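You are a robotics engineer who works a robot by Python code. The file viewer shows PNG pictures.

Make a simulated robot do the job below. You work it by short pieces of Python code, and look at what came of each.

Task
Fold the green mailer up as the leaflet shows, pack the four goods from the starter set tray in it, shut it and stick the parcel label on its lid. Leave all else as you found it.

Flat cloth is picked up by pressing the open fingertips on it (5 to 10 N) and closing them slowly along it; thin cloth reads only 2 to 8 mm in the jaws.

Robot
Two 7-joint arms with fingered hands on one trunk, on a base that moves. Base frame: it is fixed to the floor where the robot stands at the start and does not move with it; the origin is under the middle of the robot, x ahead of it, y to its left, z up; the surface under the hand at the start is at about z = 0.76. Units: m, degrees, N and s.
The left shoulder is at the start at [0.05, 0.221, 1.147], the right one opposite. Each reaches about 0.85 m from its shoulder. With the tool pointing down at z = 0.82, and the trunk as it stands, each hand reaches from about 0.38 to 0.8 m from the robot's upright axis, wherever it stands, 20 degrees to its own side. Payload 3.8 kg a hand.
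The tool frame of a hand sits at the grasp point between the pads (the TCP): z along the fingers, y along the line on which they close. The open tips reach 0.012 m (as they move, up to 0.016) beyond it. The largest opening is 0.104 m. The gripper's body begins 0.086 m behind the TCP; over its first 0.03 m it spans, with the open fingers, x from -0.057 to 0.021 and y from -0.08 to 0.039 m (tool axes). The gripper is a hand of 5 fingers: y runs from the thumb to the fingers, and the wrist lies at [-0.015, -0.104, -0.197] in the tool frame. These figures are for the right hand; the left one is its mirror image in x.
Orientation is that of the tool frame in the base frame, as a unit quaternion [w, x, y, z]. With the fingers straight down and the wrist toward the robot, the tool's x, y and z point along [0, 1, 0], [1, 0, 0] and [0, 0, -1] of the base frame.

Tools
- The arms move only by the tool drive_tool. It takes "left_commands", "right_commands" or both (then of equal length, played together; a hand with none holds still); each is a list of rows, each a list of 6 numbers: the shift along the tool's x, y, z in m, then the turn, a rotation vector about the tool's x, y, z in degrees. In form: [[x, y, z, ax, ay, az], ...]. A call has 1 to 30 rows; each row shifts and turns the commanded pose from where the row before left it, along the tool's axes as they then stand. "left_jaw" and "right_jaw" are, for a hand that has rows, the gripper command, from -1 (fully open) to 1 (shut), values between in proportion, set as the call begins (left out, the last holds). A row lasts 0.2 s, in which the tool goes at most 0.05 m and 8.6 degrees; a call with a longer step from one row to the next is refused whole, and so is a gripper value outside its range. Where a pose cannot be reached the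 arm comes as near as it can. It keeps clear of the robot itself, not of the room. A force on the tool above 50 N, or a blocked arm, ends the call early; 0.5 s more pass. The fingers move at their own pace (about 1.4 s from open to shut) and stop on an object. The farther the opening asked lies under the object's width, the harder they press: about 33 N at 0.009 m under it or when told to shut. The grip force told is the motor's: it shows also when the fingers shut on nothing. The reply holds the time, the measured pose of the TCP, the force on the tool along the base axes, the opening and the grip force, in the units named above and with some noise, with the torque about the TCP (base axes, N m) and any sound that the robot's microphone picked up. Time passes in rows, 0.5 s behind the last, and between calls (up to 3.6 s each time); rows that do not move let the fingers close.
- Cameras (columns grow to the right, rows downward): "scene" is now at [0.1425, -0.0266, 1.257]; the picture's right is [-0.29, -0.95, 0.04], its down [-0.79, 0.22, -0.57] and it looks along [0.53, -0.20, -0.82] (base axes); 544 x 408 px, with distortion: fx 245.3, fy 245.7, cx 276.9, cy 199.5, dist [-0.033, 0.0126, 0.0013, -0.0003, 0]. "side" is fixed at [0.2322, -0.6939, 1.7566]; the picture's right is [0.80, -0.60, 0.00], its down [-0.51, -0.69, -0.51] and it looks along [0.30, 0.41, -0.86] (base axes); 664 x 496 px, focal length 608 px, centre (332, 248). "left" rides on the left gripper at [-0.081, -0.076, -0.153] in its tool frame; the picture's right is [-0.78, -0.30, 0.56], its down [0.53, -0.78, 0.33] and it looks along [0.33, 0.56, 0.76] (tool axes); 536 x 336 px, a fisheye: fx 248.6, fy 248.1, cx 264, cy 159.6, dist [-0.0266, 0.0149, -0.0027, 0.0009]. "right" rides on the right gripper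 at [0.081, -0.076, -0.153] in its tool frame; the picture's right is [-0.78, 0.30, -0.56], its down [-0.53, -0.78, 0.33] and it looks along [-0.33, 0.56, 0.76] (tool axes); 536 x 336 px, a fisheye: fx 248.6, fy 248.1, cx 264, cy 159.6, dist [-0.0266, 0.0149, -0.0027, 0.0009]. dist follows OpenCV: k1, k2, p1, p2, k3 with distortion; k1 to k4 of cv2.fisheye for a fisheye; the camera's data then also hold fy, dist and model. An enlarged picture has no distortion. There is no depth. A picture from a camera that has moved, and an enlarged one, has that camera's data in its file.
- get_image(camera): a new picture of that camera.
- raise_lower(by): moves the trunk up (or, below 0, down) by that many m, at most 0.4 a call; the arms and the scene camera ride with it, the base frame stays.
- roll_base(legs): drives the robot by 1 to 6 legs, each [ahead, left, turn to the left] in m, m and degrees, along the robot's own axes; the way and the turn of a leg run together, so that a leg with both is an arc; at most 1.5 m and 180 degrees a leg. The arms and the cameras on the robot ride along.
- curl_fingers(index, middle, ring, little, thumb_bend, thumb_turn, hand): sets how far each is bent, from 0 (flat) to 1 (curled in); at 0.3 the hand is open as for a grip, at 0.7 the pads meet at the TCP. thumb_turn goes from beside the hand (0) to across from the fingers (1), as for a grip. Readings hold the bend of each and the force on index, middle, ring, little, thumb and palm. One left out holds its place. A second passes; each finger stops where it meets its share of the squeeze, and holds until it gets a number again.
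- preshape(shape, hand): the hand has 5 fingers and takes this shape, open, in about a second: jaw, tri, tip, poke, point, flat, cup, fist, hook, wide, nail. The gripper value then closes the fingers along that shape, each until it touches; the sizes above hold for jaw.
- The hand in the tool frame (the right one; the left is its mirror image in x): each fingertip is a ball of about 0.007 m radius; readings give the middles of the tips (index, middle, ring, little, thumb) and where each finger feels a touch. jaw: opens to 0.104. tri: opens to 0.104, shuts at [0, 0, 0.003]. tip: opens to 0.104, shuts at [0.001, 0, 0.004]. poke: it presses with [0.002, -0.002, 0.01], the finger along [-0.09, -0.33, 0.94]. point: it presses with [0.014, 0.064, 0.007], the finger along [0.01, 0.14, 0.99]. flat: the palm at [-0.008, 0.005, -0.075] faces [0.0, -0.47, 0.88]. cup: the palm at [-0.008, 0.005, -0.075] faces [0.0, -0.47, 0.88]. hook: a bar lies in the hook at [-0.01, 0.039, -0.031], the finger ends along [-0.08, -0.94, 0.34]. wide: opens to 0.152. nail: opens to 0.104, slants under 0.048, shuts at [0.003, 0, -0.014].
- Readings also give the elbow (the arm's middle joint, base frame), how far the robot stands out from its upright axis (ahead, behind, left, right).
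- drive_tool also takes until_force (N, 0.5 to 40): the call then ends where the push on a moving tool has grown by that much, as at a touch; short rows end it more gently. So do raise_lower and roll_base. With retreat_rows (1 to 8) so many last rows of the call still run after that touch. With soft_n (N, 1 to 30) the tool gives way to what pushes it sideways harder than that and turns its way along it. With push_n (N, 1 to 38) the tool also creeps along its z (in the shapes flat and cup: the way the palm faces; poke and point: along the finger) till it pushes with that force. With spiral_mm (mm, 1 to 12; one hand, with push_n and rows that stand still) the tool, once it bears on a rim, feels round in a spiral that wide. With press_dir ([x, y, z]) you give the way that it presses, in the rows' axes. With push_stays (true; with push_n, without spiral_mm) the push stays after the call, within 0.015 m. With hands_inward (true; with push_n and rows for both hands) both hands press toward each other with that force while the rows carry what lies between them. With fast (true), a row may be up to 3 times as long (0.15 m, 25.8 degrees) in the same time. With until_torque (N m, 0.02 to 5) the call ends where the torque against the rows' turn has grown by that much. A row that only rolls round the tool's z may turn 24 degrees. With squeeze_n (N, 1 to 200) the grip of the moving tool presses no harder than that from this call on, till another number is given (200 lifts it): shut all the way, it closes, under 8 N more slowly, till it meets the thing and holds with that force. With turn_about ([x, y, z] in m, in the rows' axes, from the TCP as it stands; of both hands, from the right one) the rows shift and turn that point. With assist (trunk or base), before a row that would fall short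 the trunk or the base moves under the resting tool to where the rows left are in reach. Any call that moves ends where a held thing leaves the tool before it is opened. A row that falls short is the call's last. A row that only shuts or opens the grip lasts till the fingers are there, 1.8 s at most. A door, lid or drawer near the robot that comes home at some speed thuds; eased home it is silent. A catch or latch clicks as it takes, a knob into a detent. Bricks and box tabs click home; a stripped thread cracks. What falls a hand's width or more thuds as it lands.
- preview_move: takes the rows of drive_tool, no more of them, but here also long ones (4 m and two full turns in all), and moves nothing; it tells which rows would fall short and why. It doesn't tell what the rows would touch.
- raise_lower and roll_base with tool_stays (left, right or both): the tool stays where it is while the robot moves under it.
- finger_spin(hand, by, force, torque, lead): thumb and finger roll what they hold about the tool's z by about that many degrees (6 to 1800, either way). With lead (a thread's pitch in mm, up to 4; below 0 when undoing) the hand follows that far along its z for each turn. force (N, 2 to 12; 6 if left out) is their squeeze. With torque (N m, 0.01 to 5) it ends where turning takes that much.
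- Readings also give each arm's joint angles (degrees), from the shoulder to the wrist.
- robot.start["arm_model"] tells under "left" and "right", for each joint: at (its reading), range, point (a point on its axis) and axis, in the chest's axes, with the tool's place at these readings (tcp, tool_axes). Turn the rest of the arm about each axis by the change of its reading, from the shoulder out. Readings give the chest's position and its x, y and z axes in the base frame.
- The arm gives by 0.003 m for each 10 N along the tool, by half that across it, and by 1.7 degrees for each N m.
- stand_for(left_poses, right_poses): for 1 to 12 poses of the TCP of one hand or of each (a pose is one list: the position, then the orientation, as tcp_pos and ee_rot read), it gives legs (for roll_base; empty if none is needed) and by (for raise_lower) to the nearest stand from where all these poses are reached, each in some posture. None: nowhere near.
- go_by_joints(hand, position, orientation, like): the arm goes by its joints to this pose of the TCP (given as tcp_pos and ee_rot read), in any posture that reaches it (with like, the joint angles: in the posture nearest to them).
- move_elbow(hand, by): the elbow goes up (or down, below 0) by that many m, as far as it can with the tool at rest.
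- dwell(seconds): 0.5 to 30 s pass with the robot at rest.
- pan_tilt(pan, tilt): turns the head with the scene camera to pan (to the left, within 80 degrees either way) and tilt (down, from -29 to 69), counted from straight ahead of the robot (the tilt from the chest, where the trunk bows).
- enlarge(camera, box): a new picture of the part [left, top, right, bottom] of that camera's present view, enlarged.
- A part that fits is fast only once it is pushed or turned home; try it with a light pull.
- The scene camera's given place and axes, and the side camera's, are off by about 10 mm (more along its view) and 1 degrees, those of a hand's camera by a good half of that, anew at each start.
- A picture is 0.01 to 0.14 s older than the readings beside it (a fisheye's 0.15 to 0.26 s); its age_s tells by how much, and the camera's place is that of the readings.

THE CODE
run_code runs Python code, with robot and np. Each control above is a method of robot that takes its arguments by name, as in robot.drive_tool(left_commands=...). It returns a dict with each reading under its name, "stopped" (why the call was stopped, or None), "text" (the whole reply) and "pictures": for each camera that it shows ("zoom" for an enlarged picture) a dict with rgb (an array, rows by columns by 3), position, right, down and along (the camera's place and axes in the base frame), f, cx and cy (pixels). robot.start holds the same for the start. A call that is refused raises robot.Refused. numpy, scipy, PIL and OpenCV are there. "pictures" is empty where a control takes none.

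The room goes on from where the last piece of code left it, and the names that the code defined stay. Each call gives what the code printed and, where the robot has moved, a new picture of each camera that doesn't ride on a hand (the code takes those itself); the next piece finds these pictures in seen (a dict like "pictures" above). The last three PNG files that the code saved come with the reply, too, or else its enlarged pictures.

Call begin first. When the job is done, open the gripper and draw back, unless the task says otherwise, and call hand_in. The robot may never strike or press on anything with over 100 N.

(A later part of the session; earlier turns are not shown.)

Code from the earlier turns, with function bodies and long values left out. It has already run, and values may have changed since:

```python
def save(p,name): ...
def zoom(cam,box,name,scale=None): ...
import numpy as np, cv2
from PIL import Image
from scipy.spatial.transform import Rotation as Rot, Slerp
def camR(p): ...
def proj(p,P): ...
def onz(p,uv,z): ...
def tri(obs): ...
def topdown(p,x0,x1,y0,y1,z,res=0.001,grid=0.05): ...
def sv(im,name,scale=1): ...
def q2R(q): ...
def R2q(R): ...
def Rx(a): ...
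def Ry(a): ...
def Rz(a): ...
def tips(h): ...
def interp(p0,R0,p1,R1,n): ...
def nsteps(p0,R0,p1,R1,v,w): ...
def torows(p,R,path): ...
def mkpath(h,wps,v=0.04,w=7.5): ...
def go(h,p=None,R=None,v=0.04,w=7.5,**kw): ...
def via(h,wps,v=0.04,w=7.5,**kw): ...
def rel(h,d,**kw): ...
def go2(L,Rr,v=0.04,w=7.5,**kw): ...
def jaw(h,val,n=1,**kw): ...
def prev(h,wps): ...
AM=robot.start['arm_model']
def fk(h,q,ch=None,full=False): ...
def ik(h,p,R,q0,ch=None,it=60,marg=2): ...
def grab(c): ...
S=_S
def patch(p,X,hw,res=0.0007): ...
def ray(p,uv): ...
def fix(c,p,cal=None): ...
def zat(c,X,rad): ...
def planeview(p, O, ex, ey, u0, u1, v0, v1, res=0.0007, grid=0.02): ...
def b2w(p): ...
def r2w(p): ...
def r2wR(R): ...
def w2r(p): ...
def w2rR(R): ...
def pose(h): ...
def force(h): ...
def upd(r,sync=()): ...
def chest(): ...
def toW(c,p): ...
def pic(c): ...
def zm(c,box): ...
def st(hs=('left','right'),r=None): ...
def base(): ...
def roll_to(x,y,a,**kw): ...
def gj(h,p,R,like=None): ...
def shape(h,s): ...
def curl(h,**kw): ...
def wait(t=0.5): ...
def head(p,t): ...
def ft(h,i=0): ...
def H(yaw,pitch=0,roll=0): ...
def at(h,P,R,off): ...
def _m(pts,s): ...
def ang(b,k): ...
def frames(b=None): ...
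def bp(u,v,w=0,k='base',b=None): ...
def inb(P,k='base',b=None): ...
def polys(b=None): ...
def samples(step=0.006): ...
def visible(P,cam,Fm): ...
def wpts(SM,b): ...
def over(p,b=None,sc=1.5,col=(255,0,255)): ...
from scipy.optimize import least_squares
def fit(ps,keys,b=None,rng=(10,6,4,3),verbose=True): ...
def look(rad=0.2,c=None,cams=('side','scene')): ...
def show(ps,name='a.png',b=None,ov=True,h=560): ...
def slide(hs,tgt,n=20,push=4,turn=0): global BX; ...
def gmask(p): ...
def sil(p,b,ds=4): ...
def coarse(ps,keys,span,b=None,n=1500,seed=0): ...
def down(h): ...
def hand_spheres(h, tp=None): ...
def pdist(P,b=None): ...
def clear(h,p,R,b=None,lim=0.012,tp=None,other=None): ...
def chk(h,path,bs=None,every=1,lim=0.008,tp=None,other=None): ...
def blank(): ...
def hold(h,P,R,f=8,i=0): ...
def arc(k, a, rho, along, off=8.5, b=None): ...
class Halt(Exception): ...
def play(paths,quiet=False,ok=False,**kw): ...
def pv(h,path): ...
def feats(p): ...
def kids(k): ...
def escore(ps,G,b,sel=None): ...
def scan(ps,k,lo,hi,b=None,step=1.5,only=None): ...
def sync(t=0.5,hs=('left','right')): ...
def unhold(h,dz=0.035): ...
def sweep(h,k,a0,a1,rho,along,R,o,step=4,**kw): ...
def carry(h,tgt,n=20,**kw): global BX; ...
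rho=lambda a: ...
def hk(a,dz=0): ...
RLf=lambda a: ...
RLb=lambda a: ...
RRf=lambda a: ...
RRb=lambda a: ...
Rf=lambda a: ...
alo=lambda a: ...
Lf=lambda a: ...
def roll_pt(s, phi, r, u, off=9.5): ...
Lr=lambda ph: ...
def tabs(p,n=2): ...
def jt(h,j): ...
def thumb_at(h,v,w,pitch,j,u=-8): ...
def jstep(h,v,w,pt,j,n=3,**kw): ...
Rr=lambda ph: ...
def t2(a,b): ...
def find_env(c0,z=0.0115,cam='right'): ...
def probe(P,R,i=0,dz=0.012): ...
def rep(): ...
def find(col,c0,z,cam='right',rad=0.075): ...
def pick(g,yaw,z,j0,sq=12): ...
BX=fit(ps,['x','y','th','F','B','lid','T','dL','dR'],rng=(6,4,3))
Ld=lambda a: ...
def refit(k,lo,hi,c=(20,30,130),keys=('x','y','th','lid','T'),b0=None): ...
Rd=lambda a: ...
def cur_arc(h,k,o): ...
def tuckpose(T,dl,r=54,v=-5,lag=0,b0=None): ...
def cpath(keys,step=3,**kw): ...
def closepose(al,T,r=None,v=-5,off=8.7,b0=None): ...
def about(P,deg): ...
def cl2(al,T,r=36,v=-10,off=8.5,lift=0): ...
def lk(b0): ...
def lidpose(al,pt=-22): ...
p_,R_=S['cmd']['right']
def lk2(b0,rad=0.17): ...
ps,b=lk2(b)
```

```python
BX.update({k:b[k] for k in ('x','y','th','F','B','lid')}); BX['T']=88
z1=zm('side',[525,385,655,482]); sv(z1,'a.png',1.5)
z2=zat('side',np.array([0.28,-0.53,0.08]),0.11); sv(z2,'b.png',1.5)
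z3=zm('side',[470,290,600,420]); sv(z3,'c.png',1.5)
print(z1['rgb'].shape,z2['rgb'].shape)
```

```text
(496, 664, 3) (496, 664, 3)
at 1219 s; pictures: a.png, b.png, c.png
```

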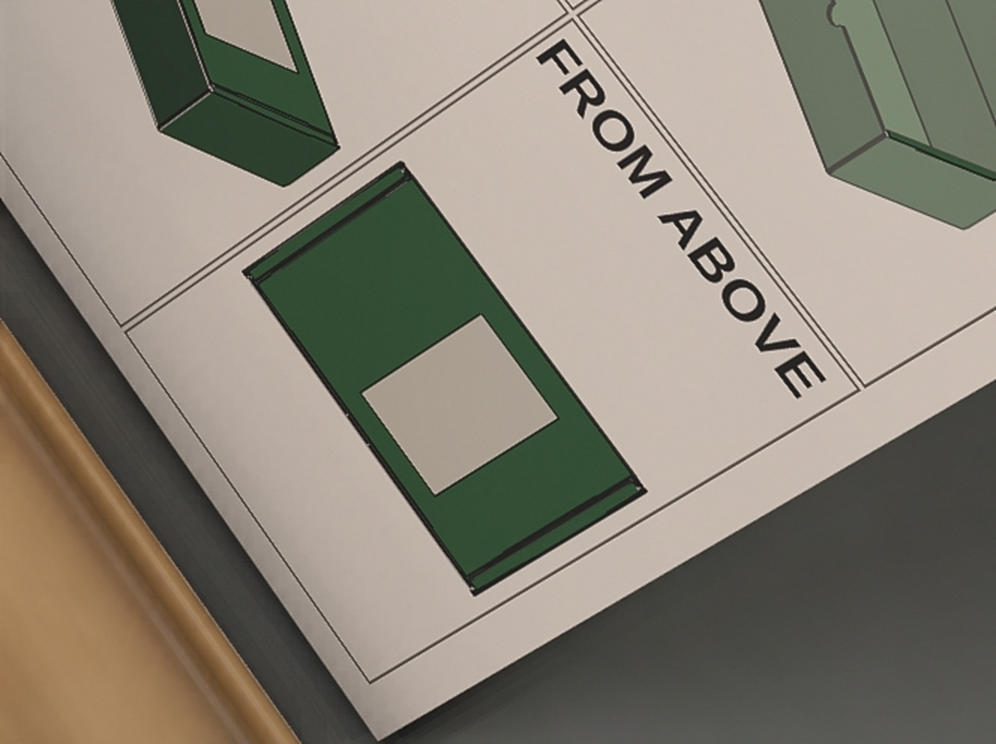

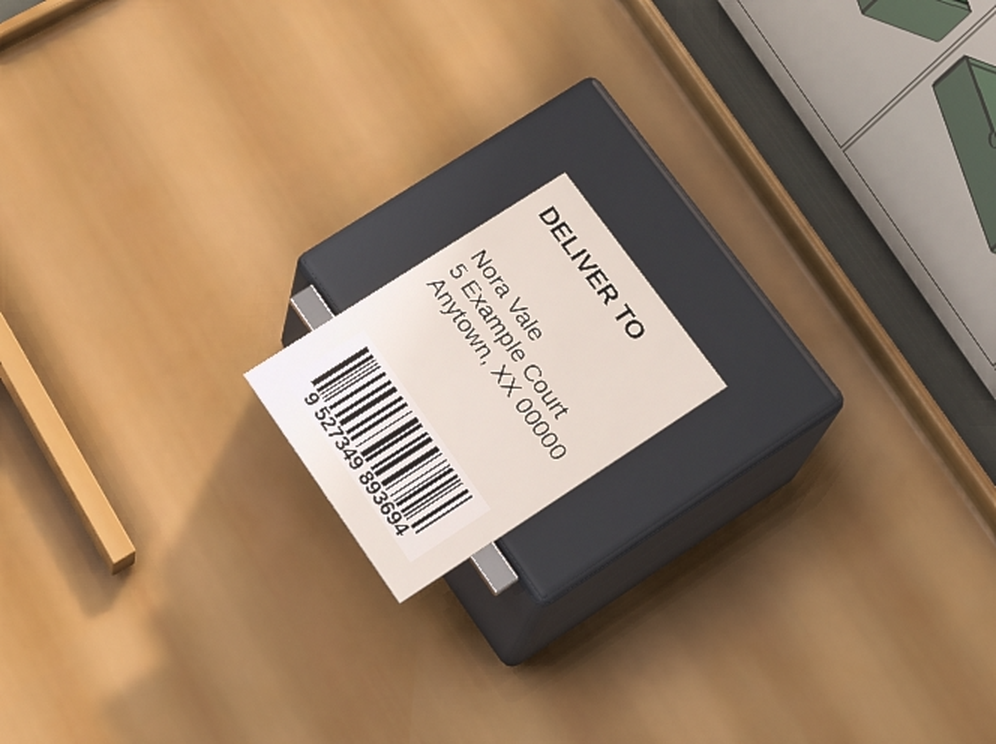

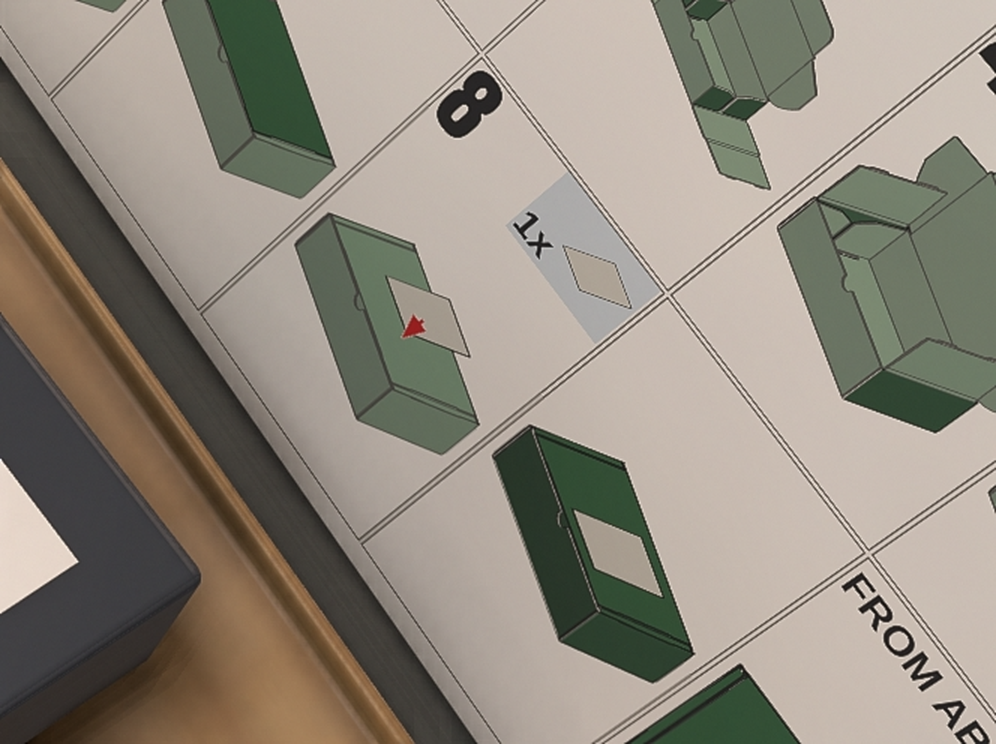

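```python
src=np.float32([[242,272],[403,161],[648,491],[475,596]])   # front-left, back-left, back-right, front-right
dst=np.float32([[-78,119.5],[78,119.5],[78,-119.5],[-78,-119.5]])
Hm=cv2.getPerspectiveTransform(src,dst)
lab=cv2.perspectiveTransform(np.float32([[[360,393],[482,313],[559,418],[435,496]]]),Hm)[0]; print(lab,lab.mean(0))
print('notch',cv2.perspectiveTransform(np.float32([[[347,414],[368,445]]]),Hm)[0])
cs=np.array([[243,375],[566,172],[727,386],[400,603]])/1.5-1/6
z4=zat('scene',np.array([0.28,-0.53,0.08]),0.11); sv(z4,'a.png',1.5)
for z in (0.079,0.081): 
    C=onz(z2,cs,z); print(C,C.mean(0),[np.linalg.norm(C[i]-C[(i+1)%4]) for i in range(4)])
```

```text
[[-57.6935  18.2972]
 [ 57.1039  18.3832]
 [ 56.7255 -57.2879]
 [-57.2885 -57.336 ]] [ -0.2882 -19.4859]
notch [[-76.106   12.0063]
 [-76.9585 -10.4429]]
[[ 0.2146 -0.4961  0.079 ]
 [ 0.3297 -0.4868  0.079 ]
 [ 0.3356 -0.5629  0.079 ]
 [ 0.2212 -0.5723  0.079 ]] [ 0.2753 -0.5295  0.079 ] [np.float64(0.11539896951587722), np.float64(0.07635029042700597), np.float64(0.11477797218895265), np.float64(0.07647666788396473)]
[[ 0.2142 -0.4966  0.081 ]
 [ 0.329  -0.4873  0.081 ]
 [ 0.3349 -0.5633  0.081 ]
 [ 0.2208 -0.5727  0.081 ]] [ 0.2747 -0.53    0.081 ] [np.float64(0.11514809323047692), np.float64(0.07618430560641419), np.float64(0.11452844594595972), np.float64(0.07631040831995806)]
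at 1219 s; pictures: a.png
```

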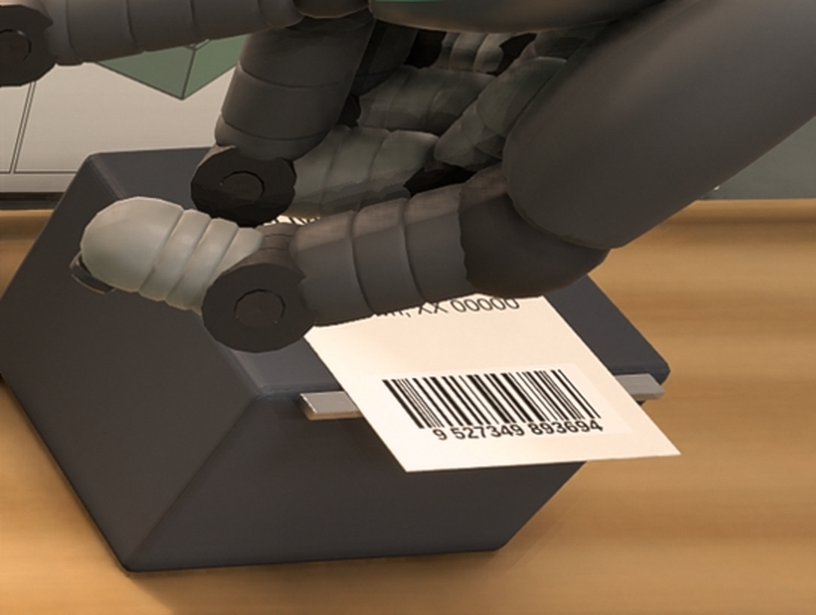

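```python
def PU(yaw,tau=0): return H(yaw,-90+tau)@Rz(180)
LC=np.array([0.275,-0.530,0.080]); lyaw=4.6
eu=Rz(lyaw)@np.array([1.,0,0]); front=LC-eu*0.0575
Pp=front+eu*0.008; Rp=PU(lyaw,0)
Pl=bp(-50,-19.5,100); Rl=PU(BX['th'],15)
print(chest()[0], S['r']['trunk travel'] if 'trunk travel' in S['r'] else '')
rng_=np.random.default_rng(0); sols=[]
for i in range(60):
    seed=[rng_.uniform(10,90),rng_.uniform(10,80),rng_.uniform(-80,20),rng_.uniform(60,120),rng_.uniform(-160,160),rng_.uniform(-90,90),rng_.uniform(-170,170)]
    q,e=ik('right',Pp,Rp,seed)
    if e>1e-3: continue
    qq=q.copy(); worst=1e9; rg=np.array(AM['right']['range']); ok=True
    for p,R in interp(Pp,Rp,Pp+[-0.05,0,0.07],Rp,3)+interp(Pp+[-0.05,0,0.07],Rp,Pl+[0,0,0.05],Rl,10)+[(Pl,Rl)]:
        qq,e=ik('right',p,R,qq); ok&=e<1e-3; worst=min(worst,np.minimum(qq-rg[:,0],rg[:,1]-qq).min())
    if ok: sols.append((worst,q,qq))
sols.sort(key=lambda s:-s[0])
for w_,q,qq in sols[:10]: print(round(w_),np.round(q),np.round(qq),'elbow',np.round(fk('right',q,full=True)[2][3],2))
st('right')
```

```text
[-0.347  -0.0365  0.389 ] 
2 [  99.   83. -124.   91. -133.    4.   44.] [ 100.   14. -115.  122. -136.   88.  123.] elbow [-0.25 -0.54  0.37]
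2 [  76.   84.  -99.   91. -119.    6.   28.] [  80.   20. -101.  122. -149.   99.  109.] elbow [-0.25 -0.54  0.36]
2 [  58.   84.  -80.   91. -115.    8.   22.] [  68.   21.  -91.  122. -158.  104.   99.] elbow [-0.26 -0.54  0.35]
2 [  43.   83.  -64.   91.   67.   -9. -162.] [  60.   21.  -85.  122.   16. -106.  -87.] elbow [-0.26 -0.54  0.34]
2 [  35.   83.  -54.   91.   69.  -10. -165.] [  57.   21.  -83.  122.   14. -106.  -89.] elbow [-0.26 -0.54  0.34]
2 [  14.   22.   28.   91. -134.   61.  -35.] [  63.   21.  -87.  122. -162.  105.   95.] elbow [-0.26 -0.38  0.12]
2 [  18.   80.  -35.   91.   70.  -13. -170.] [  56.   20.  -82.  122.   13. -106.  -90.] elbow [-0.27 -0.54  0.32]
2 [   1.   67.   -5.   91. -111.   25.   -4.] [  63.   21.  -87.  122. -162.  105.   95.] elbow [-0.29 -0.52  0.26]
2 [  18.   80.  -35.   91.   70.  -13. -170.] [  56.   20.  -82.  122.   13. -106.  -90.] elbow [-0.27 -0.54  0.32]
2 [  28.   82.  -46.   91. -110.   11.   13.] [  63.   21.  -87.  122. -162.  105.   95.] elbow [-0.27 -0.54  0.33]
r p [  98.5 -330.4  218.6] dcmd [-1.5 -0.4 -1.4] 0.3deg F [ 0.1 -0.4  0.2] w 0.0538 ff [0.1, 0.0, 0.0, 0.1, 0.1, 0.0] q [78, 86, -63, 114, 106, -62, -25]
at 1219 s; pictures: none, as the robot has not moved
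```

```python
c0,C0_=chest(); rg=np.array(AM['right']['range'])
for dx,dy in ((0,0),(-0.05,0),(-0.05,-0.08),(-0.09,-0.05)):
  ch=(c0+[dx,dy,0],C0_)
  for yw in (0,20):
    Rp=PU(lyaw+yw,0); Rl=Rz(BX['th'])@Ry(15)@PU(yw,0)
    for seed in ([58,84,-80,91,-115,8,22],[14,22,28,91,-134,61,-35]):
        q,e=ik('right',Pp,Rp,seed,ch); qq=q.copy(); Q=[q]; em=e
        for p,R in interp(Pp,Rp,Pp+[-0.03,0,0.07],Rp,3)+interp(Pp+[-0.03,0,0.07],Rp,Pl+[0,0,0.05],Rl,10)+[(Pl,Rl)]:
            qq,e=ik('right',p,R,qq,ch); Q.append(qq); em=max(em,e)
        Q=np.array(Q); m=np.minimum(Q-rg[:,0],rg[:,1]-Q).min(0)
        print(dx,dy,yw,'err %.3f'%em,np.round(m).astype(int),np.round(q).astype(int),np.round(qq).astype(int))
```

```text
0 0 0 err 0.000 [101  43  58   4   4   5  75] [  58   84  -80   91 -115    8   22] [  65   21  -89  122 -160  104   97]
0 0 0 err 0.000 [65 36 60  4  2  2 77] [  14   22   29   91 -134   61  -35] [  63   21  -87  122 -162  105   95]
0 0 20 err 0.000 [101  48  63   2   2  20  92] [ 50  80 -69  75 -29  28 -78] [  60   36  -84  132 -162   85   80]
0 0 20 err 0.000 [64 41 63  2  2 20 92] [  19   33   26   75 -112   70  -59] [  60   36  -84  132 -162   85   80]
-0.05 0 0 err 0.000 [100  44  61  13   6  11  80] [ 64  75 -81  80 -97  11   3] [  67   21  -86  115 -158   98   92]
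-0.05 0 0 err 0.000 [75 38 66 13  2  8 84] [  24   24   23   80 -136   58  -36] [  62   21  -81  115 -162  100   88]
-0.05 0 20 err 0.000 [106  57  68  11   6  29  99] [ 54  69 -64  62 -41  34 -71] [  60   35  -79  124 -158   80   73]
-0.05 0 20 err 0.000 [ 74  38  77  11   2  23 106] [  31   33   20   62 -115   67  -62] [  50   32  -70  124 -162   82   66]
-0.05 -0.08 0 err 0.000 [104  27  64  17   2   8  82] [  56   73  -72   91 -140   20   44] [  64    5  -83  101 -162  101   90]
-0.05 -0.08 0 err 0.000 [78 27 64 17  2  7 82] [  19   17   19   91 -146   58  -26] [  64    5  -83  101 -162  101   90]
-0.05 -0.08 20 err 0.000 [100  41  61  15   7  27  92] [ 58  72 -73  79 -54  21 -53] [  67   19  -86  113 -157   83   80]
-0.05 -0.08 20 err 0.000 [77 36 68 15  2 22 99] [  24   26   18   79 -122   65  -51] [  58   18  -79  113 -162   85   73]
-0.09 -0.05 0 err 0.000 [100  33  65  24   5  14  85] [  63   67  -76   77 -117   17   21] [  66   11  -82  100 -159   96   87]
-0.09 -0.05 0 err 0.000 [84 31 68 24  2 12 88] [  29   20   17   77 -143   55  -30] [  63   10  -79  100 -162   97   84]
-0.09 -0.05 20 err 0.000 [96 47 61 22 11 34 95] [ 60  63 -67  61 -51  31 -61] [  70   24  -86  111 -153   76   77]
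-0.09 -0.05 20 err 0.000 [ 83  36  78  22   2  25 109] [  36   29   14   61 -120   64  -58] [  53   21  -69  111 -162   82   63]
at 1219 s; pictures: none, as the robot has not moved
```

```python
go('right',(0.12,-0.33,0.27),H(40),quiet=True)
roll_to(-0.405,-0.145,0)
shape('right','tri'); jaw('right',0.35,4,quiet=True); wait(0.5); print(S['r']['right_fingertips'])
Rp=PU(lyaw,0); P0=Pp+[-0.06,0,0.14]
q0=np.array(S['r']['right_joint angles'],float)
q1,e=ik('right',P0,Rp,[60,70,-72,100,40,-25,-130]); print(np.round(q0),np.round(q1),e)
for t in np.linspace(0,1,6):
    p,R,pts,_=fk('right',q0+(q1-q0)*t,full=True); sp,_=hand_spheres('right'); W_=sp[:,:3]@R.T+p; print('  ',np.round(p,3),'lowest %.3f'%(W_[:,2]-sp[:,3]).min(),'max x %.3f'%W_[:,0].max(),'elbow',np.round(pts[3],2))
qq=q1
for p,R in interp(P0,Rp,Pp+[-0.04,0,0],Rp,3)+[(Pp,Rp)]: qq,e=ik('right',p,R,qq); print(np.round(qq),round(e,4))
```

```text
base [-0.4069 -0.1458  0.    ] None
[[0.0088, 0.024, 0.0034], [-0.0095, 0.0243, 0.0037], [-0.0246, -0.0078, -0.0558], [-0.0354, -0.0086, -0.0624], [-0.0009, -0.0251, 0.0027]]
[ 82.  83. -58. 113. 100. -68. -10.] [  66.   91.  -68.  119.   52.  -35. -137.] 8.427726654137937e-05
   [ 0.07  -0.443  0.269] lowest 0.258 max x 0.112 elbow [-0.29 -0.65  0.38]
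   [ 0.099 -0.484  0.241] lowest 0.225 max x 0.126 elbow [-0.3  -0.66  0.38]
   [ 0.125 -0.52   0.226] lowest 0.203 max x 0.142 elbow [-0.31 -0.66  0.38]
   [ 0.147 -0.542  0.222] lowest 0.193 max x 0.158 elbow [-0.32 -0.66  0.38]
   [ 0.162 -0.546  0.223] lowest 0.178 max x 0.167 elbow [-0.32 -0.66  0.38]
   [ 0.166 -0.534  0.22 ] lowest 0.164 max x 0.170 elbow [-0.33 -0.66  0.38]
[  62.   88.  -71.  115.   42.  -30. -130.] 0.0001
[  59.   83.  -74.  110.   32.  -27. -123.] 0.0001
[  55.   78.  -75.  104.   22.  -23. -115.] 0.0001
[  60.   72.  -77.   95.   30.  -23. -125.] 0.0001
at 1226 s; pictures: scene, side
```

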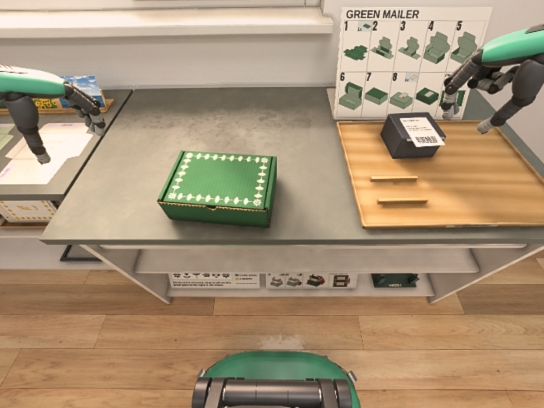

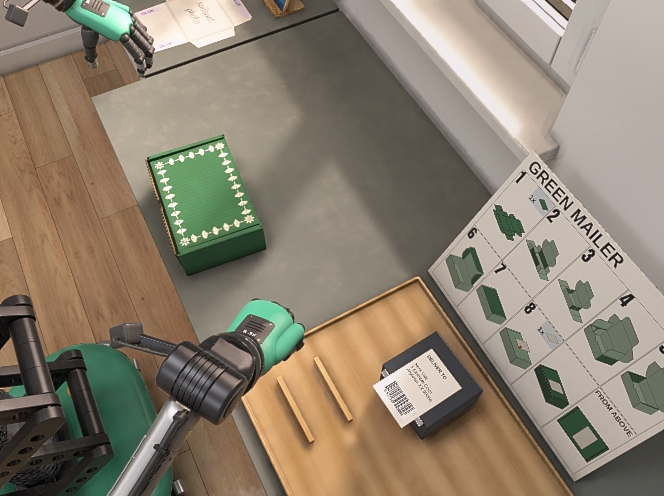

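```python
gj('right',P0,Rp,q1)
jaw('right',0.55,3,quiet=True)
go('right',Pp+[-0.055,-0.004,0.035],Rp,v=0.02); wait(0.5); print(S['r']['right_fingertips'])
head(-35,45)
zs=[zat(c,LC,0.1) for c in ('side','scene','right')]
def labcorn(LC,yaw,R=None):
    R=Rz(yaw) if R is None else R
    return LC+np.array([[-1,1,0],[1,1,0],[1,-1,0],[-1,-1,0]])*[0.0575,0.0381,0]@R.T
def drawlab(zs,C,name,h=500):
    ims=[]
    for z in zs:
        sc=h/z['rgb'].shape[0]; im=np.array(Image.fromarray(z['rgb']).resize((int(z['rgb'].shape[1]*sc),h),Image.LANCZOS))
        for i in range(4):
            for u in (proj(z,np.linspace(C[i],C[(i+1)%4],25))+0.5)*sc-0.5:
                if np.abs(u).max()<5000: cv2.circle(im,(int(round(u[0])),int(round(u[1]))),1,(255,0,255),-1)
        ims.append(im)
    sv(np.hstack(ims),name)
drawlab(zs,labcorn(LC,lyaw),'a.png')
```

```text
r p [ 166.4 -533.8  219. ] dcmd [ 0.8  0.2 -1. ] 0.1deg F [-1.  -0.4 -1.1] w 0.0354 ff [0.0, 0.1, 0.1, 0.0, 0.1, 0.0] q [65, 91, -67, 119, 52, -35, -136]
r p [ 171.1 -538.2  114.8] dcmd [ 0.4 -0.2 -0.2] 0.1deg F [-0.3  0.  -1.2] w 0.0214 ff [0.0, 0.0, 0.1, 0.0, 0.0, 0.0] q [55, 84, -72, 110, 28, -25, -120]
[[0.0093, 0.0194, 0.0037], [-0.0092, 0.0189, 0.0045], [-0.0253, -0.0067, -0.0558], [-0.0362, -0.0093, -0.0625], [-0.0002, -0.0193, 0.0029]]
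at 1233 s; pictures: scene, side, a.png
```

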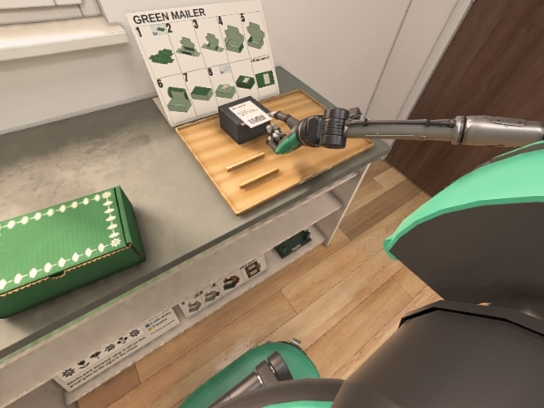

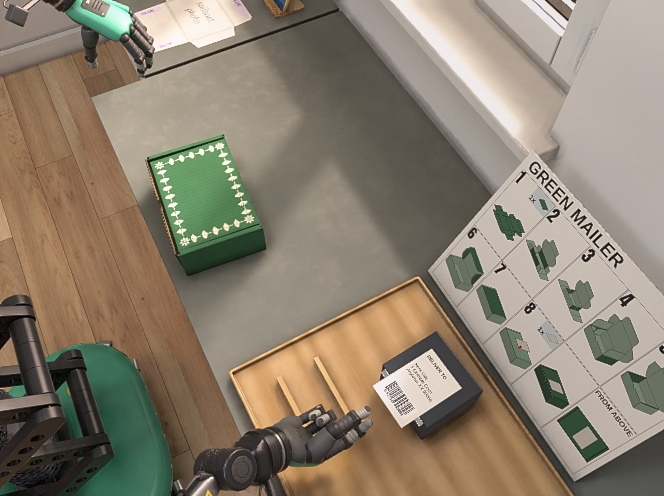

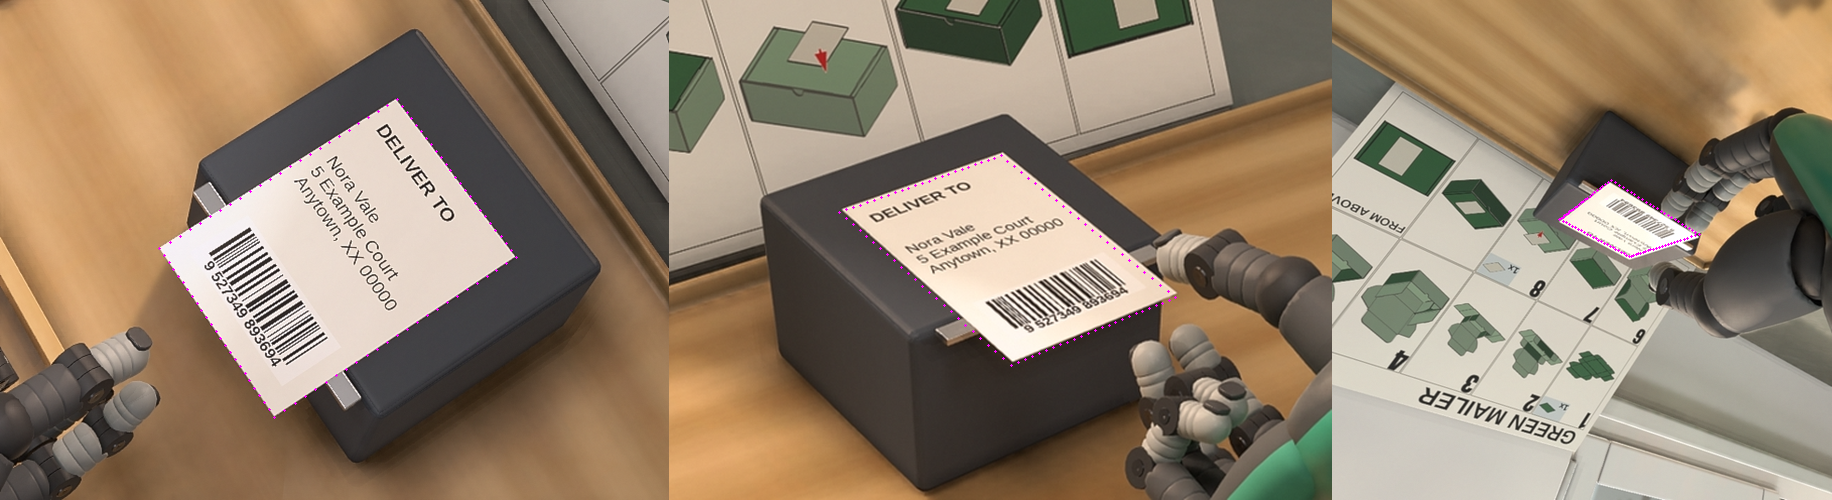

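```python
h='right'
LC=np.array([0.275,-0.531,0.081]); front=LC-eu*0.0575; Pp=front+eu*0.0085
via('right',[(Pp-eu*0.035,Rp)],v=0.012,quiet=True)
go('right',Pp,Rp,v=0.006); wait(0.5)
zs=[zat(c,Pp+eu*0.01,0.07) for c in ('side','scene','right')]; drawlab(zs,labcorn(LC,lyaw),'a.png')
```

```text
r p [ 225.7 -533.8   81.5] dcmd [-0.4  1.1  0.5] 0.1deg F [-0.4 -0.5  0.4] w 0.0214 ff [0.0, 0.0, 0.1, 0.1, 0.1, 0.0] q [58, 72, -74, 95, 32, -23, -126]
at 1237 s; pictures: scene, side, a.png
```

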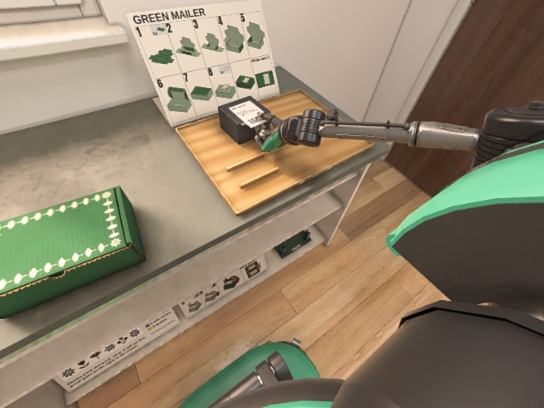

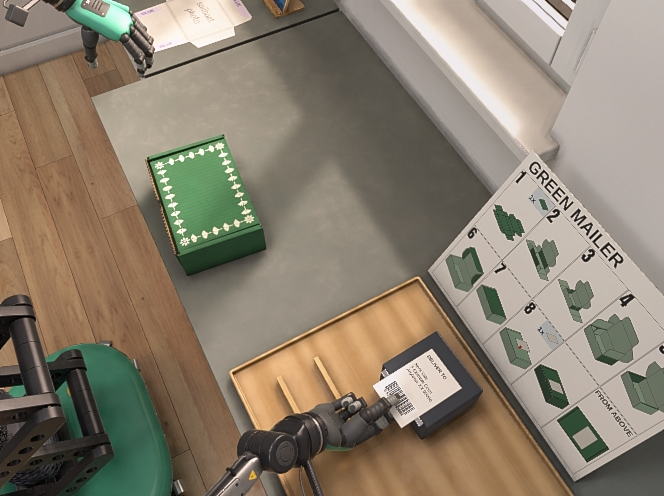

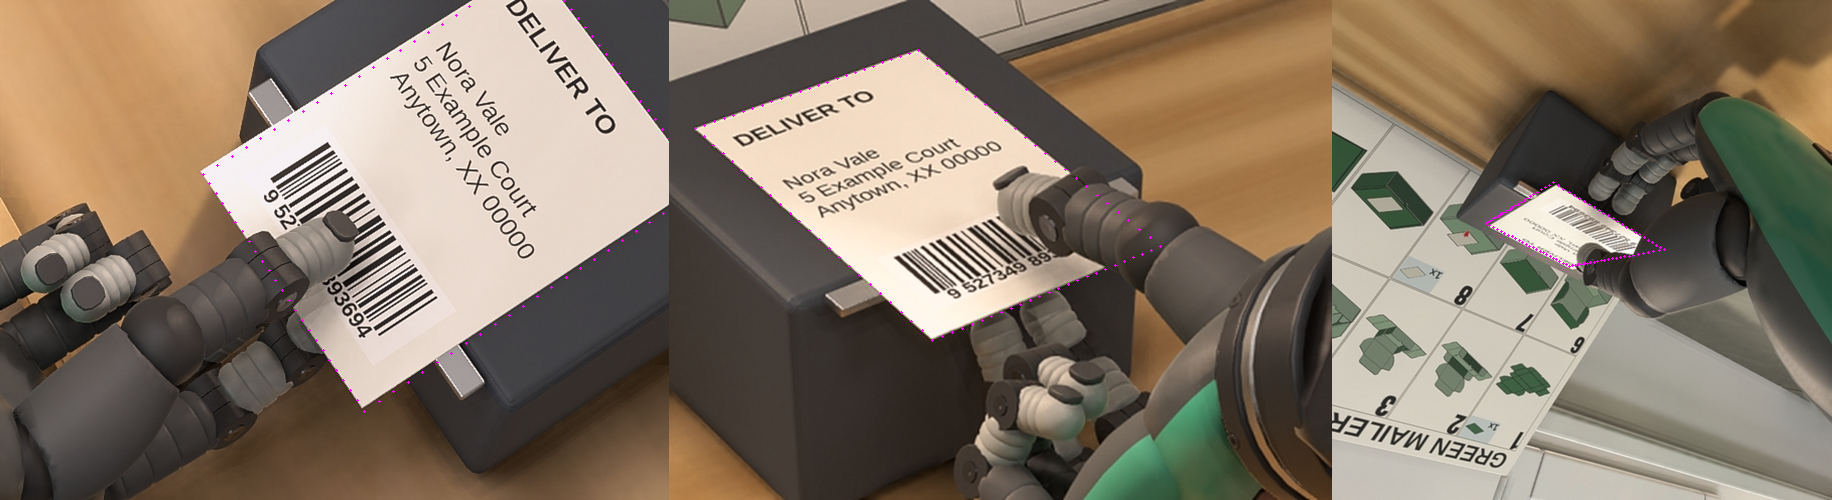

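```python
jaw('right',0.8,3,quiet=True,squeeze_n=10); jaw('right',1,6,squeeze_n=10); wait(0.5); st('right'); print(S['r']['right_fingertips'])
zs=[zat(c,Pp+eu*0.03,0.09) for c in ('side','scene','right')]; drawlab(zs,labcorn(LC,lyaw),'a.png')
```

```text
r p [ 227.  -534.2   82.5] dcmd [0.8 0.7 1.5] 0.1deg F [ 2.  -0.9  2.4] w 0.0 ff [2.8, 4.3, 0.1, 0.0, 8.7, 0.0] q [58, 72, -74, 95, 32, -23, -127]
r p [ 226.7 -533.8   82.3] dcmd [0.6 1.1 1.3] 0.1deg F [ 1.3 -0.3  1. ] w 0.0 ff [3.5, 4.6, 0.0, 0.0, 9.2, 0.0] q [58, 72, -74, 95, 32, -24, -127]
[[0.0088, 0.0061, 0.004], [-0.0081, 0.0055, 0.0034], [-0.0247, -0.0044, -0.0652], [-0.0371, -0.0073, -0.0706], [-0.0005, -0.0053, 0.0034]]
at 1240 s; pictures: scene, side, a.png
```

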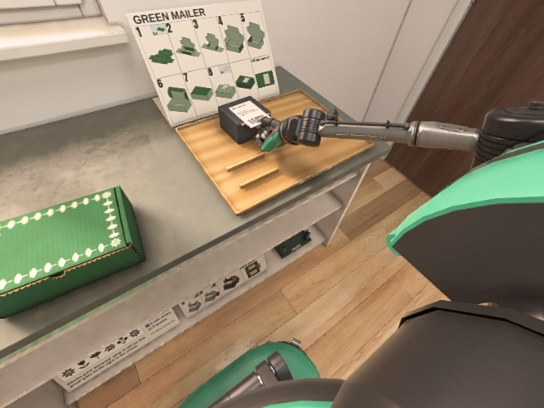

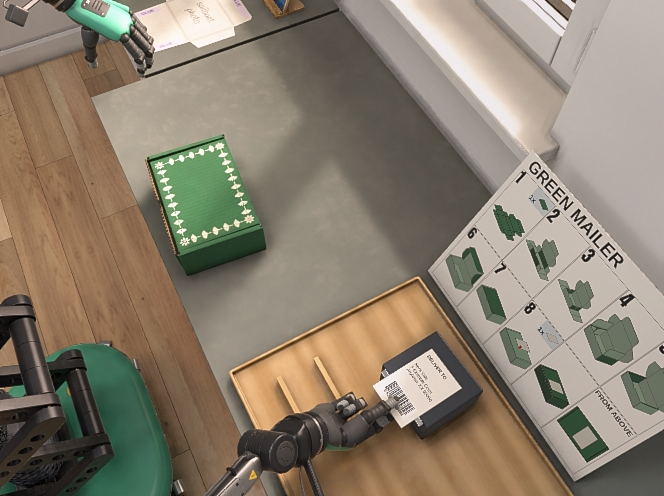

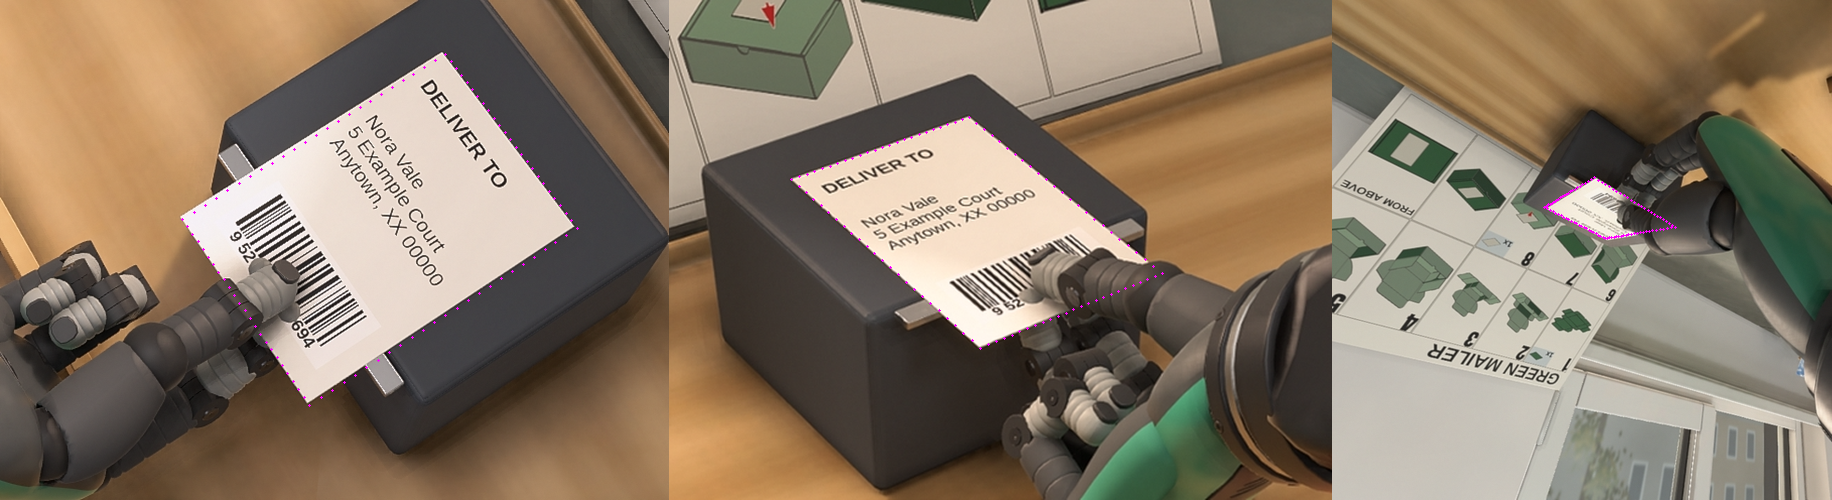

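```python
for i in range(4):
    r=rel('right',-eu*0.0015+[0,0,0.0025],v=0.0015,quiet=True,ok=True); 
    print(i,np.round(pose('right')[0]*1000,1),np.round(force('right'),1),S['r']['right_finger forces'],r['stopped'])
    if np.linalg.norm(force('right'))>6: break
wait(0.5); st('right')
zs=[zat(c,Pp+eu*0.03,0.09) for c in ('side','scene','right')]; drawlab(zs,labcorn(LC,lyaw),'a.png')
```

```text
0 [ 224.  -533.5   84.3] [ 0.3  0.6 -0.2] [4.1, 4.7, 0.1, 0.1, 8.8, 0.0] None
1 [ 223.5 -533.6   86.2] [ 0.1 -0.6  0.2] [4.0, 4.8, 0.1, 0.0, 8.7, 0.0] None
2 [ 220.8 -535.4   89.5] [1.2 0.2 0.8] [4.0, 4.8, 0.0, 0.1, 8.8, 0.1] None
3 [ 219.9 -534.8   91.8] [-0.7  0.4  0.6] [4.0, 4.7, 0.0, 0.0, 8.8, 0.0] None
r p [ 220.2 -534.8   91.6] dcmd [0.  0.6 0.6] 0.1deg F [ 0.3  0.1 -0.3] w 0.0 ff [4.0, 4.8, 0.0, 0.0, 8.8, 0.0] q [58, 74, -74, 98, 32, -24, -127]
at 1244 s; pictures: scene, side, a.png
```

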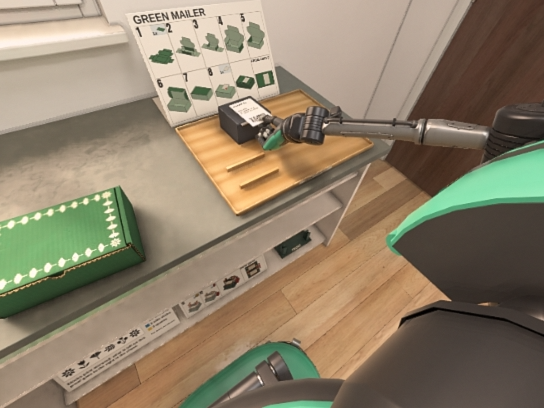

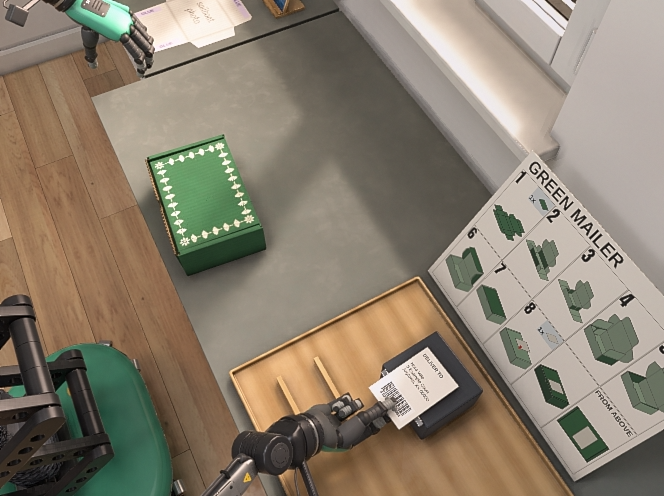

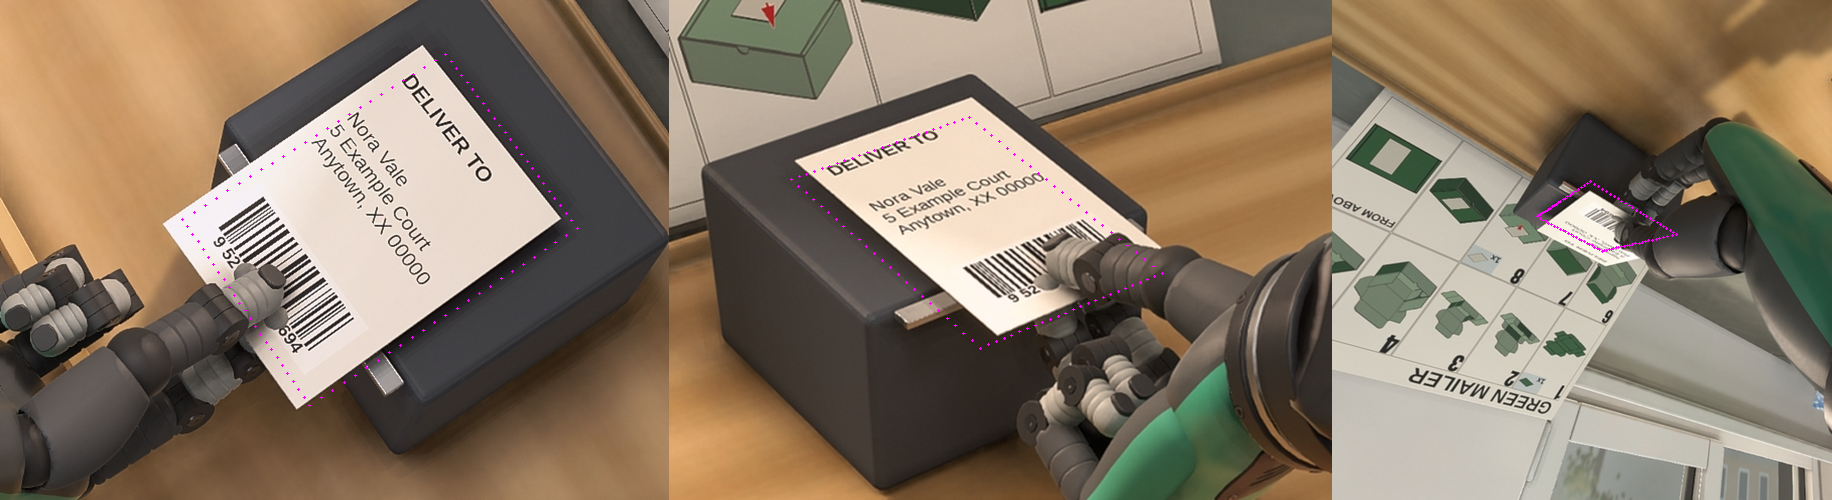

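```python
rel('right',[-0.03,0,0.07],v=0.012,ok=False)
head(0,45)
roll_to(-0.415,-0.02,0); st()
th=BX['th']; Rl=PU(th,0); Pl=bp(-50,-19.5,150)
pl=mkpath('right',[(Pl,Rl)],v=0.02,w=4); pv('right',pl+[(bp(-50,-19.5,100),PU(th,15))]); chk('right',pl+[(bp(-50,-19.5,100),PU(th,15))],every=4)
```

```text
r p [ 190.8 -535.   161.5] dcmd [0.7 0.4 0.5] 0.1deg F [-1.1 -0.1  0.4] w 0.0 ff [4.0, 4.7, 0.0, 0.0, 8.9, 0.0] q [63, 84, -72, 110, 42, -30, -132]
base [-0.4145 -0.0195 -0.3   ] None
l p [ 68.  311.2 223.6] dcmd [0. 0. 0.] 0.0deg F [0.7 0.3 0.3] w 0.0762 ff [0.0, 0.0, 0.1, 0.0, 0.0, 0.1] q [58, 87, -42, 112, 98, -61, -12]
r p [ 181.2 -409.   162. ] dcmd [0. 0. 0.] 0.0deg F [-0.3 -0.9  0.4] w 0.0 ff [4.2, 4.7, 0.1, 0.0, 8.9, 0.0] q [62, 84, -72, 110, 42, -30, -132]
right ['every row is in reach']
0 {}  
4 {}  
8 {}  
12 {}  
16 {}  
20 {'F:f0': -2, 'F:f1': -5, 'lid:f0': 2, 'lid:f1': -1, 'T:f0': 2, 'T:f1': -1}
at 1250 s; pictures: scene, side
```

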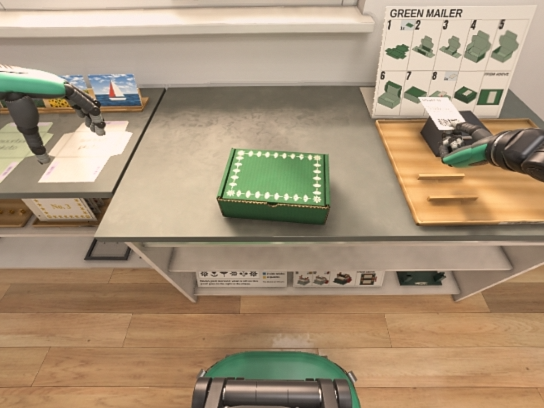

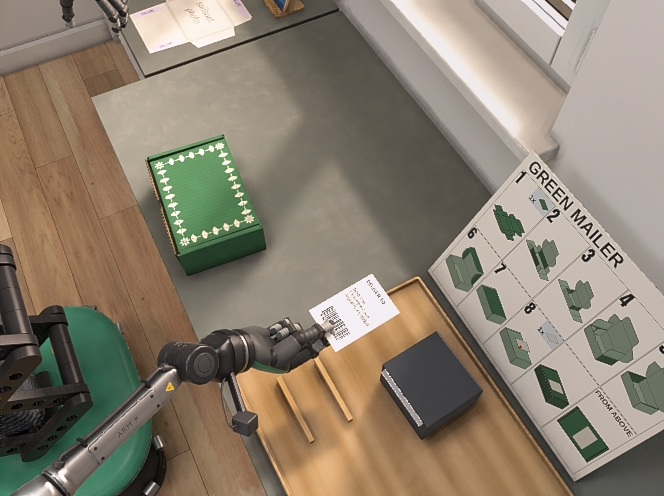

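```python
play({'right':pl}); wait(0.5)
from scipy.ndimage import map_coordinates
def labfit(zs,c,R,rng=(8,5,3,2)):
    # fit the label's outline (bright) in the pictures: 6 dof
    G=[cv2.GaussianBlur(z['rgb'].astype(np.float32).min(-1),(0,0),0.8) for z in zs]
    t=np.linspace(0.08,0.92,22)[:,None]; c4=np.array([[-1,1,0],[1,1,0],[1,-1,0],[-1,-1,0]])*[0.0575,0.0381,0]
    Ql=np.vstack([c4[i]*(1-t)+c4[(i+1)%4]*t for i in range(4)]); Nl=np.repeat([[0,1,0],[1,0,0],[0,-1,0],[-1,0,0]],len(t),0)*1.0; Dl=np.cross(Nl,[0,0,1.])
    for rr in rng:
        M=[]
        for z,g in zip(zs,G):
            P=c+Ql@R.T; uv=proj(z,P); tt=proj(z,P+Dl@R.T*0.001)-uv; n=np.c_[-tt[:,1],tt[:,0]]; n/=np.linalg.norm(n,axis=1)[:,None]
            n*=np.sign(((proj(z,P+Nl@R.T*0.001)-uv)*n).sum(1))[:,None]
            pm=z['f']/np.linalg.norm(c-z['position'])/1000; s=np.arange(-rr*pm,rr*pm+0.01,0.5); Q=uv[:,None]+n[:,None]*s[None,:,None]
            pr=map_coordinates(g,[Q[...,1],Q[...,0]],order=1,mode='nearest'); gr=pr[:,:-3]-pr[:,3:]
            gr=gr*(pr[:,:-3]>120); j=gr.argmax(1); ok=gr.max(1)>25
            M.append((z,np.where(ok)[0],(uv+n*(s[j]+0.75)[:,None])[ok],n[ok],pm))
        def res(x):
            Rr=R@Rot.from_rotvec(x[3:]*0.02).as_matrix(); P=c+x[:3]*0.001+Ql@Rr.T
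            return np.concatenate([((proj(z,P[i])-q)*n).sum(1)/pm for z,i,q,n,pm in M]+[x*0.03])
        s_=least_squares(res,np.zeros(6),loss='cauchy',f_scale=max(0.5,rr/4)); c=c+s_.x[:3]*0.001; R=R@Rot.from_rotvec(s_.x[3:]*0.02).as_matrix()
    print('label fit med %.2f n'%np.median(np.abs(s_.fun)),[len(m[1]) for m in M]); return c,R
p_,R_=pose('right'); c0=p_+R_[:,2]*0.049; 
zs=[zat(c,c0-[0,0,0.02],0.15) for c in ('side','scene')]+[zat('right',c0,0.09)]
c_,RL_=labfit(zs,c0,Rz(th)); drawlab(zs,labcorn(c_,0,RL_),'a.png')
lc_t=R_.T@(c_-p_); lR_t=R_.T@RL_; print('label in tool',lc_t,'ypr',Rot.from_matrix(RL_).as_euler('ZYX',degrees=True))
b=fit(zs[:2],['x','y','th'],rng=(4,3,2)); show(zs[:2],'b.png',b)
```

```text
r p [ 67.2 -36.1 151. ] dcmd [ 2.3  1.3 -0.5] 0.2deg F [-1.   0.3  0.3] w 0.0 ff [3.8, 4.6, 0.0, 0.0, 8.6, 0.0] q [59, 23, -81, 121, 1, -102, -95]
label fit med 0.25 n [70, 81, 66]
label in tool [-0.0003 -0.0019  0.0474] ypr [-5.368  -2.8454  3.8034]
fit {'x': 0.117, 'y': -0.0233, 'th': -5.9} med 0.84
at 1254 s; pictures: scene, side, a.png, b.png
```

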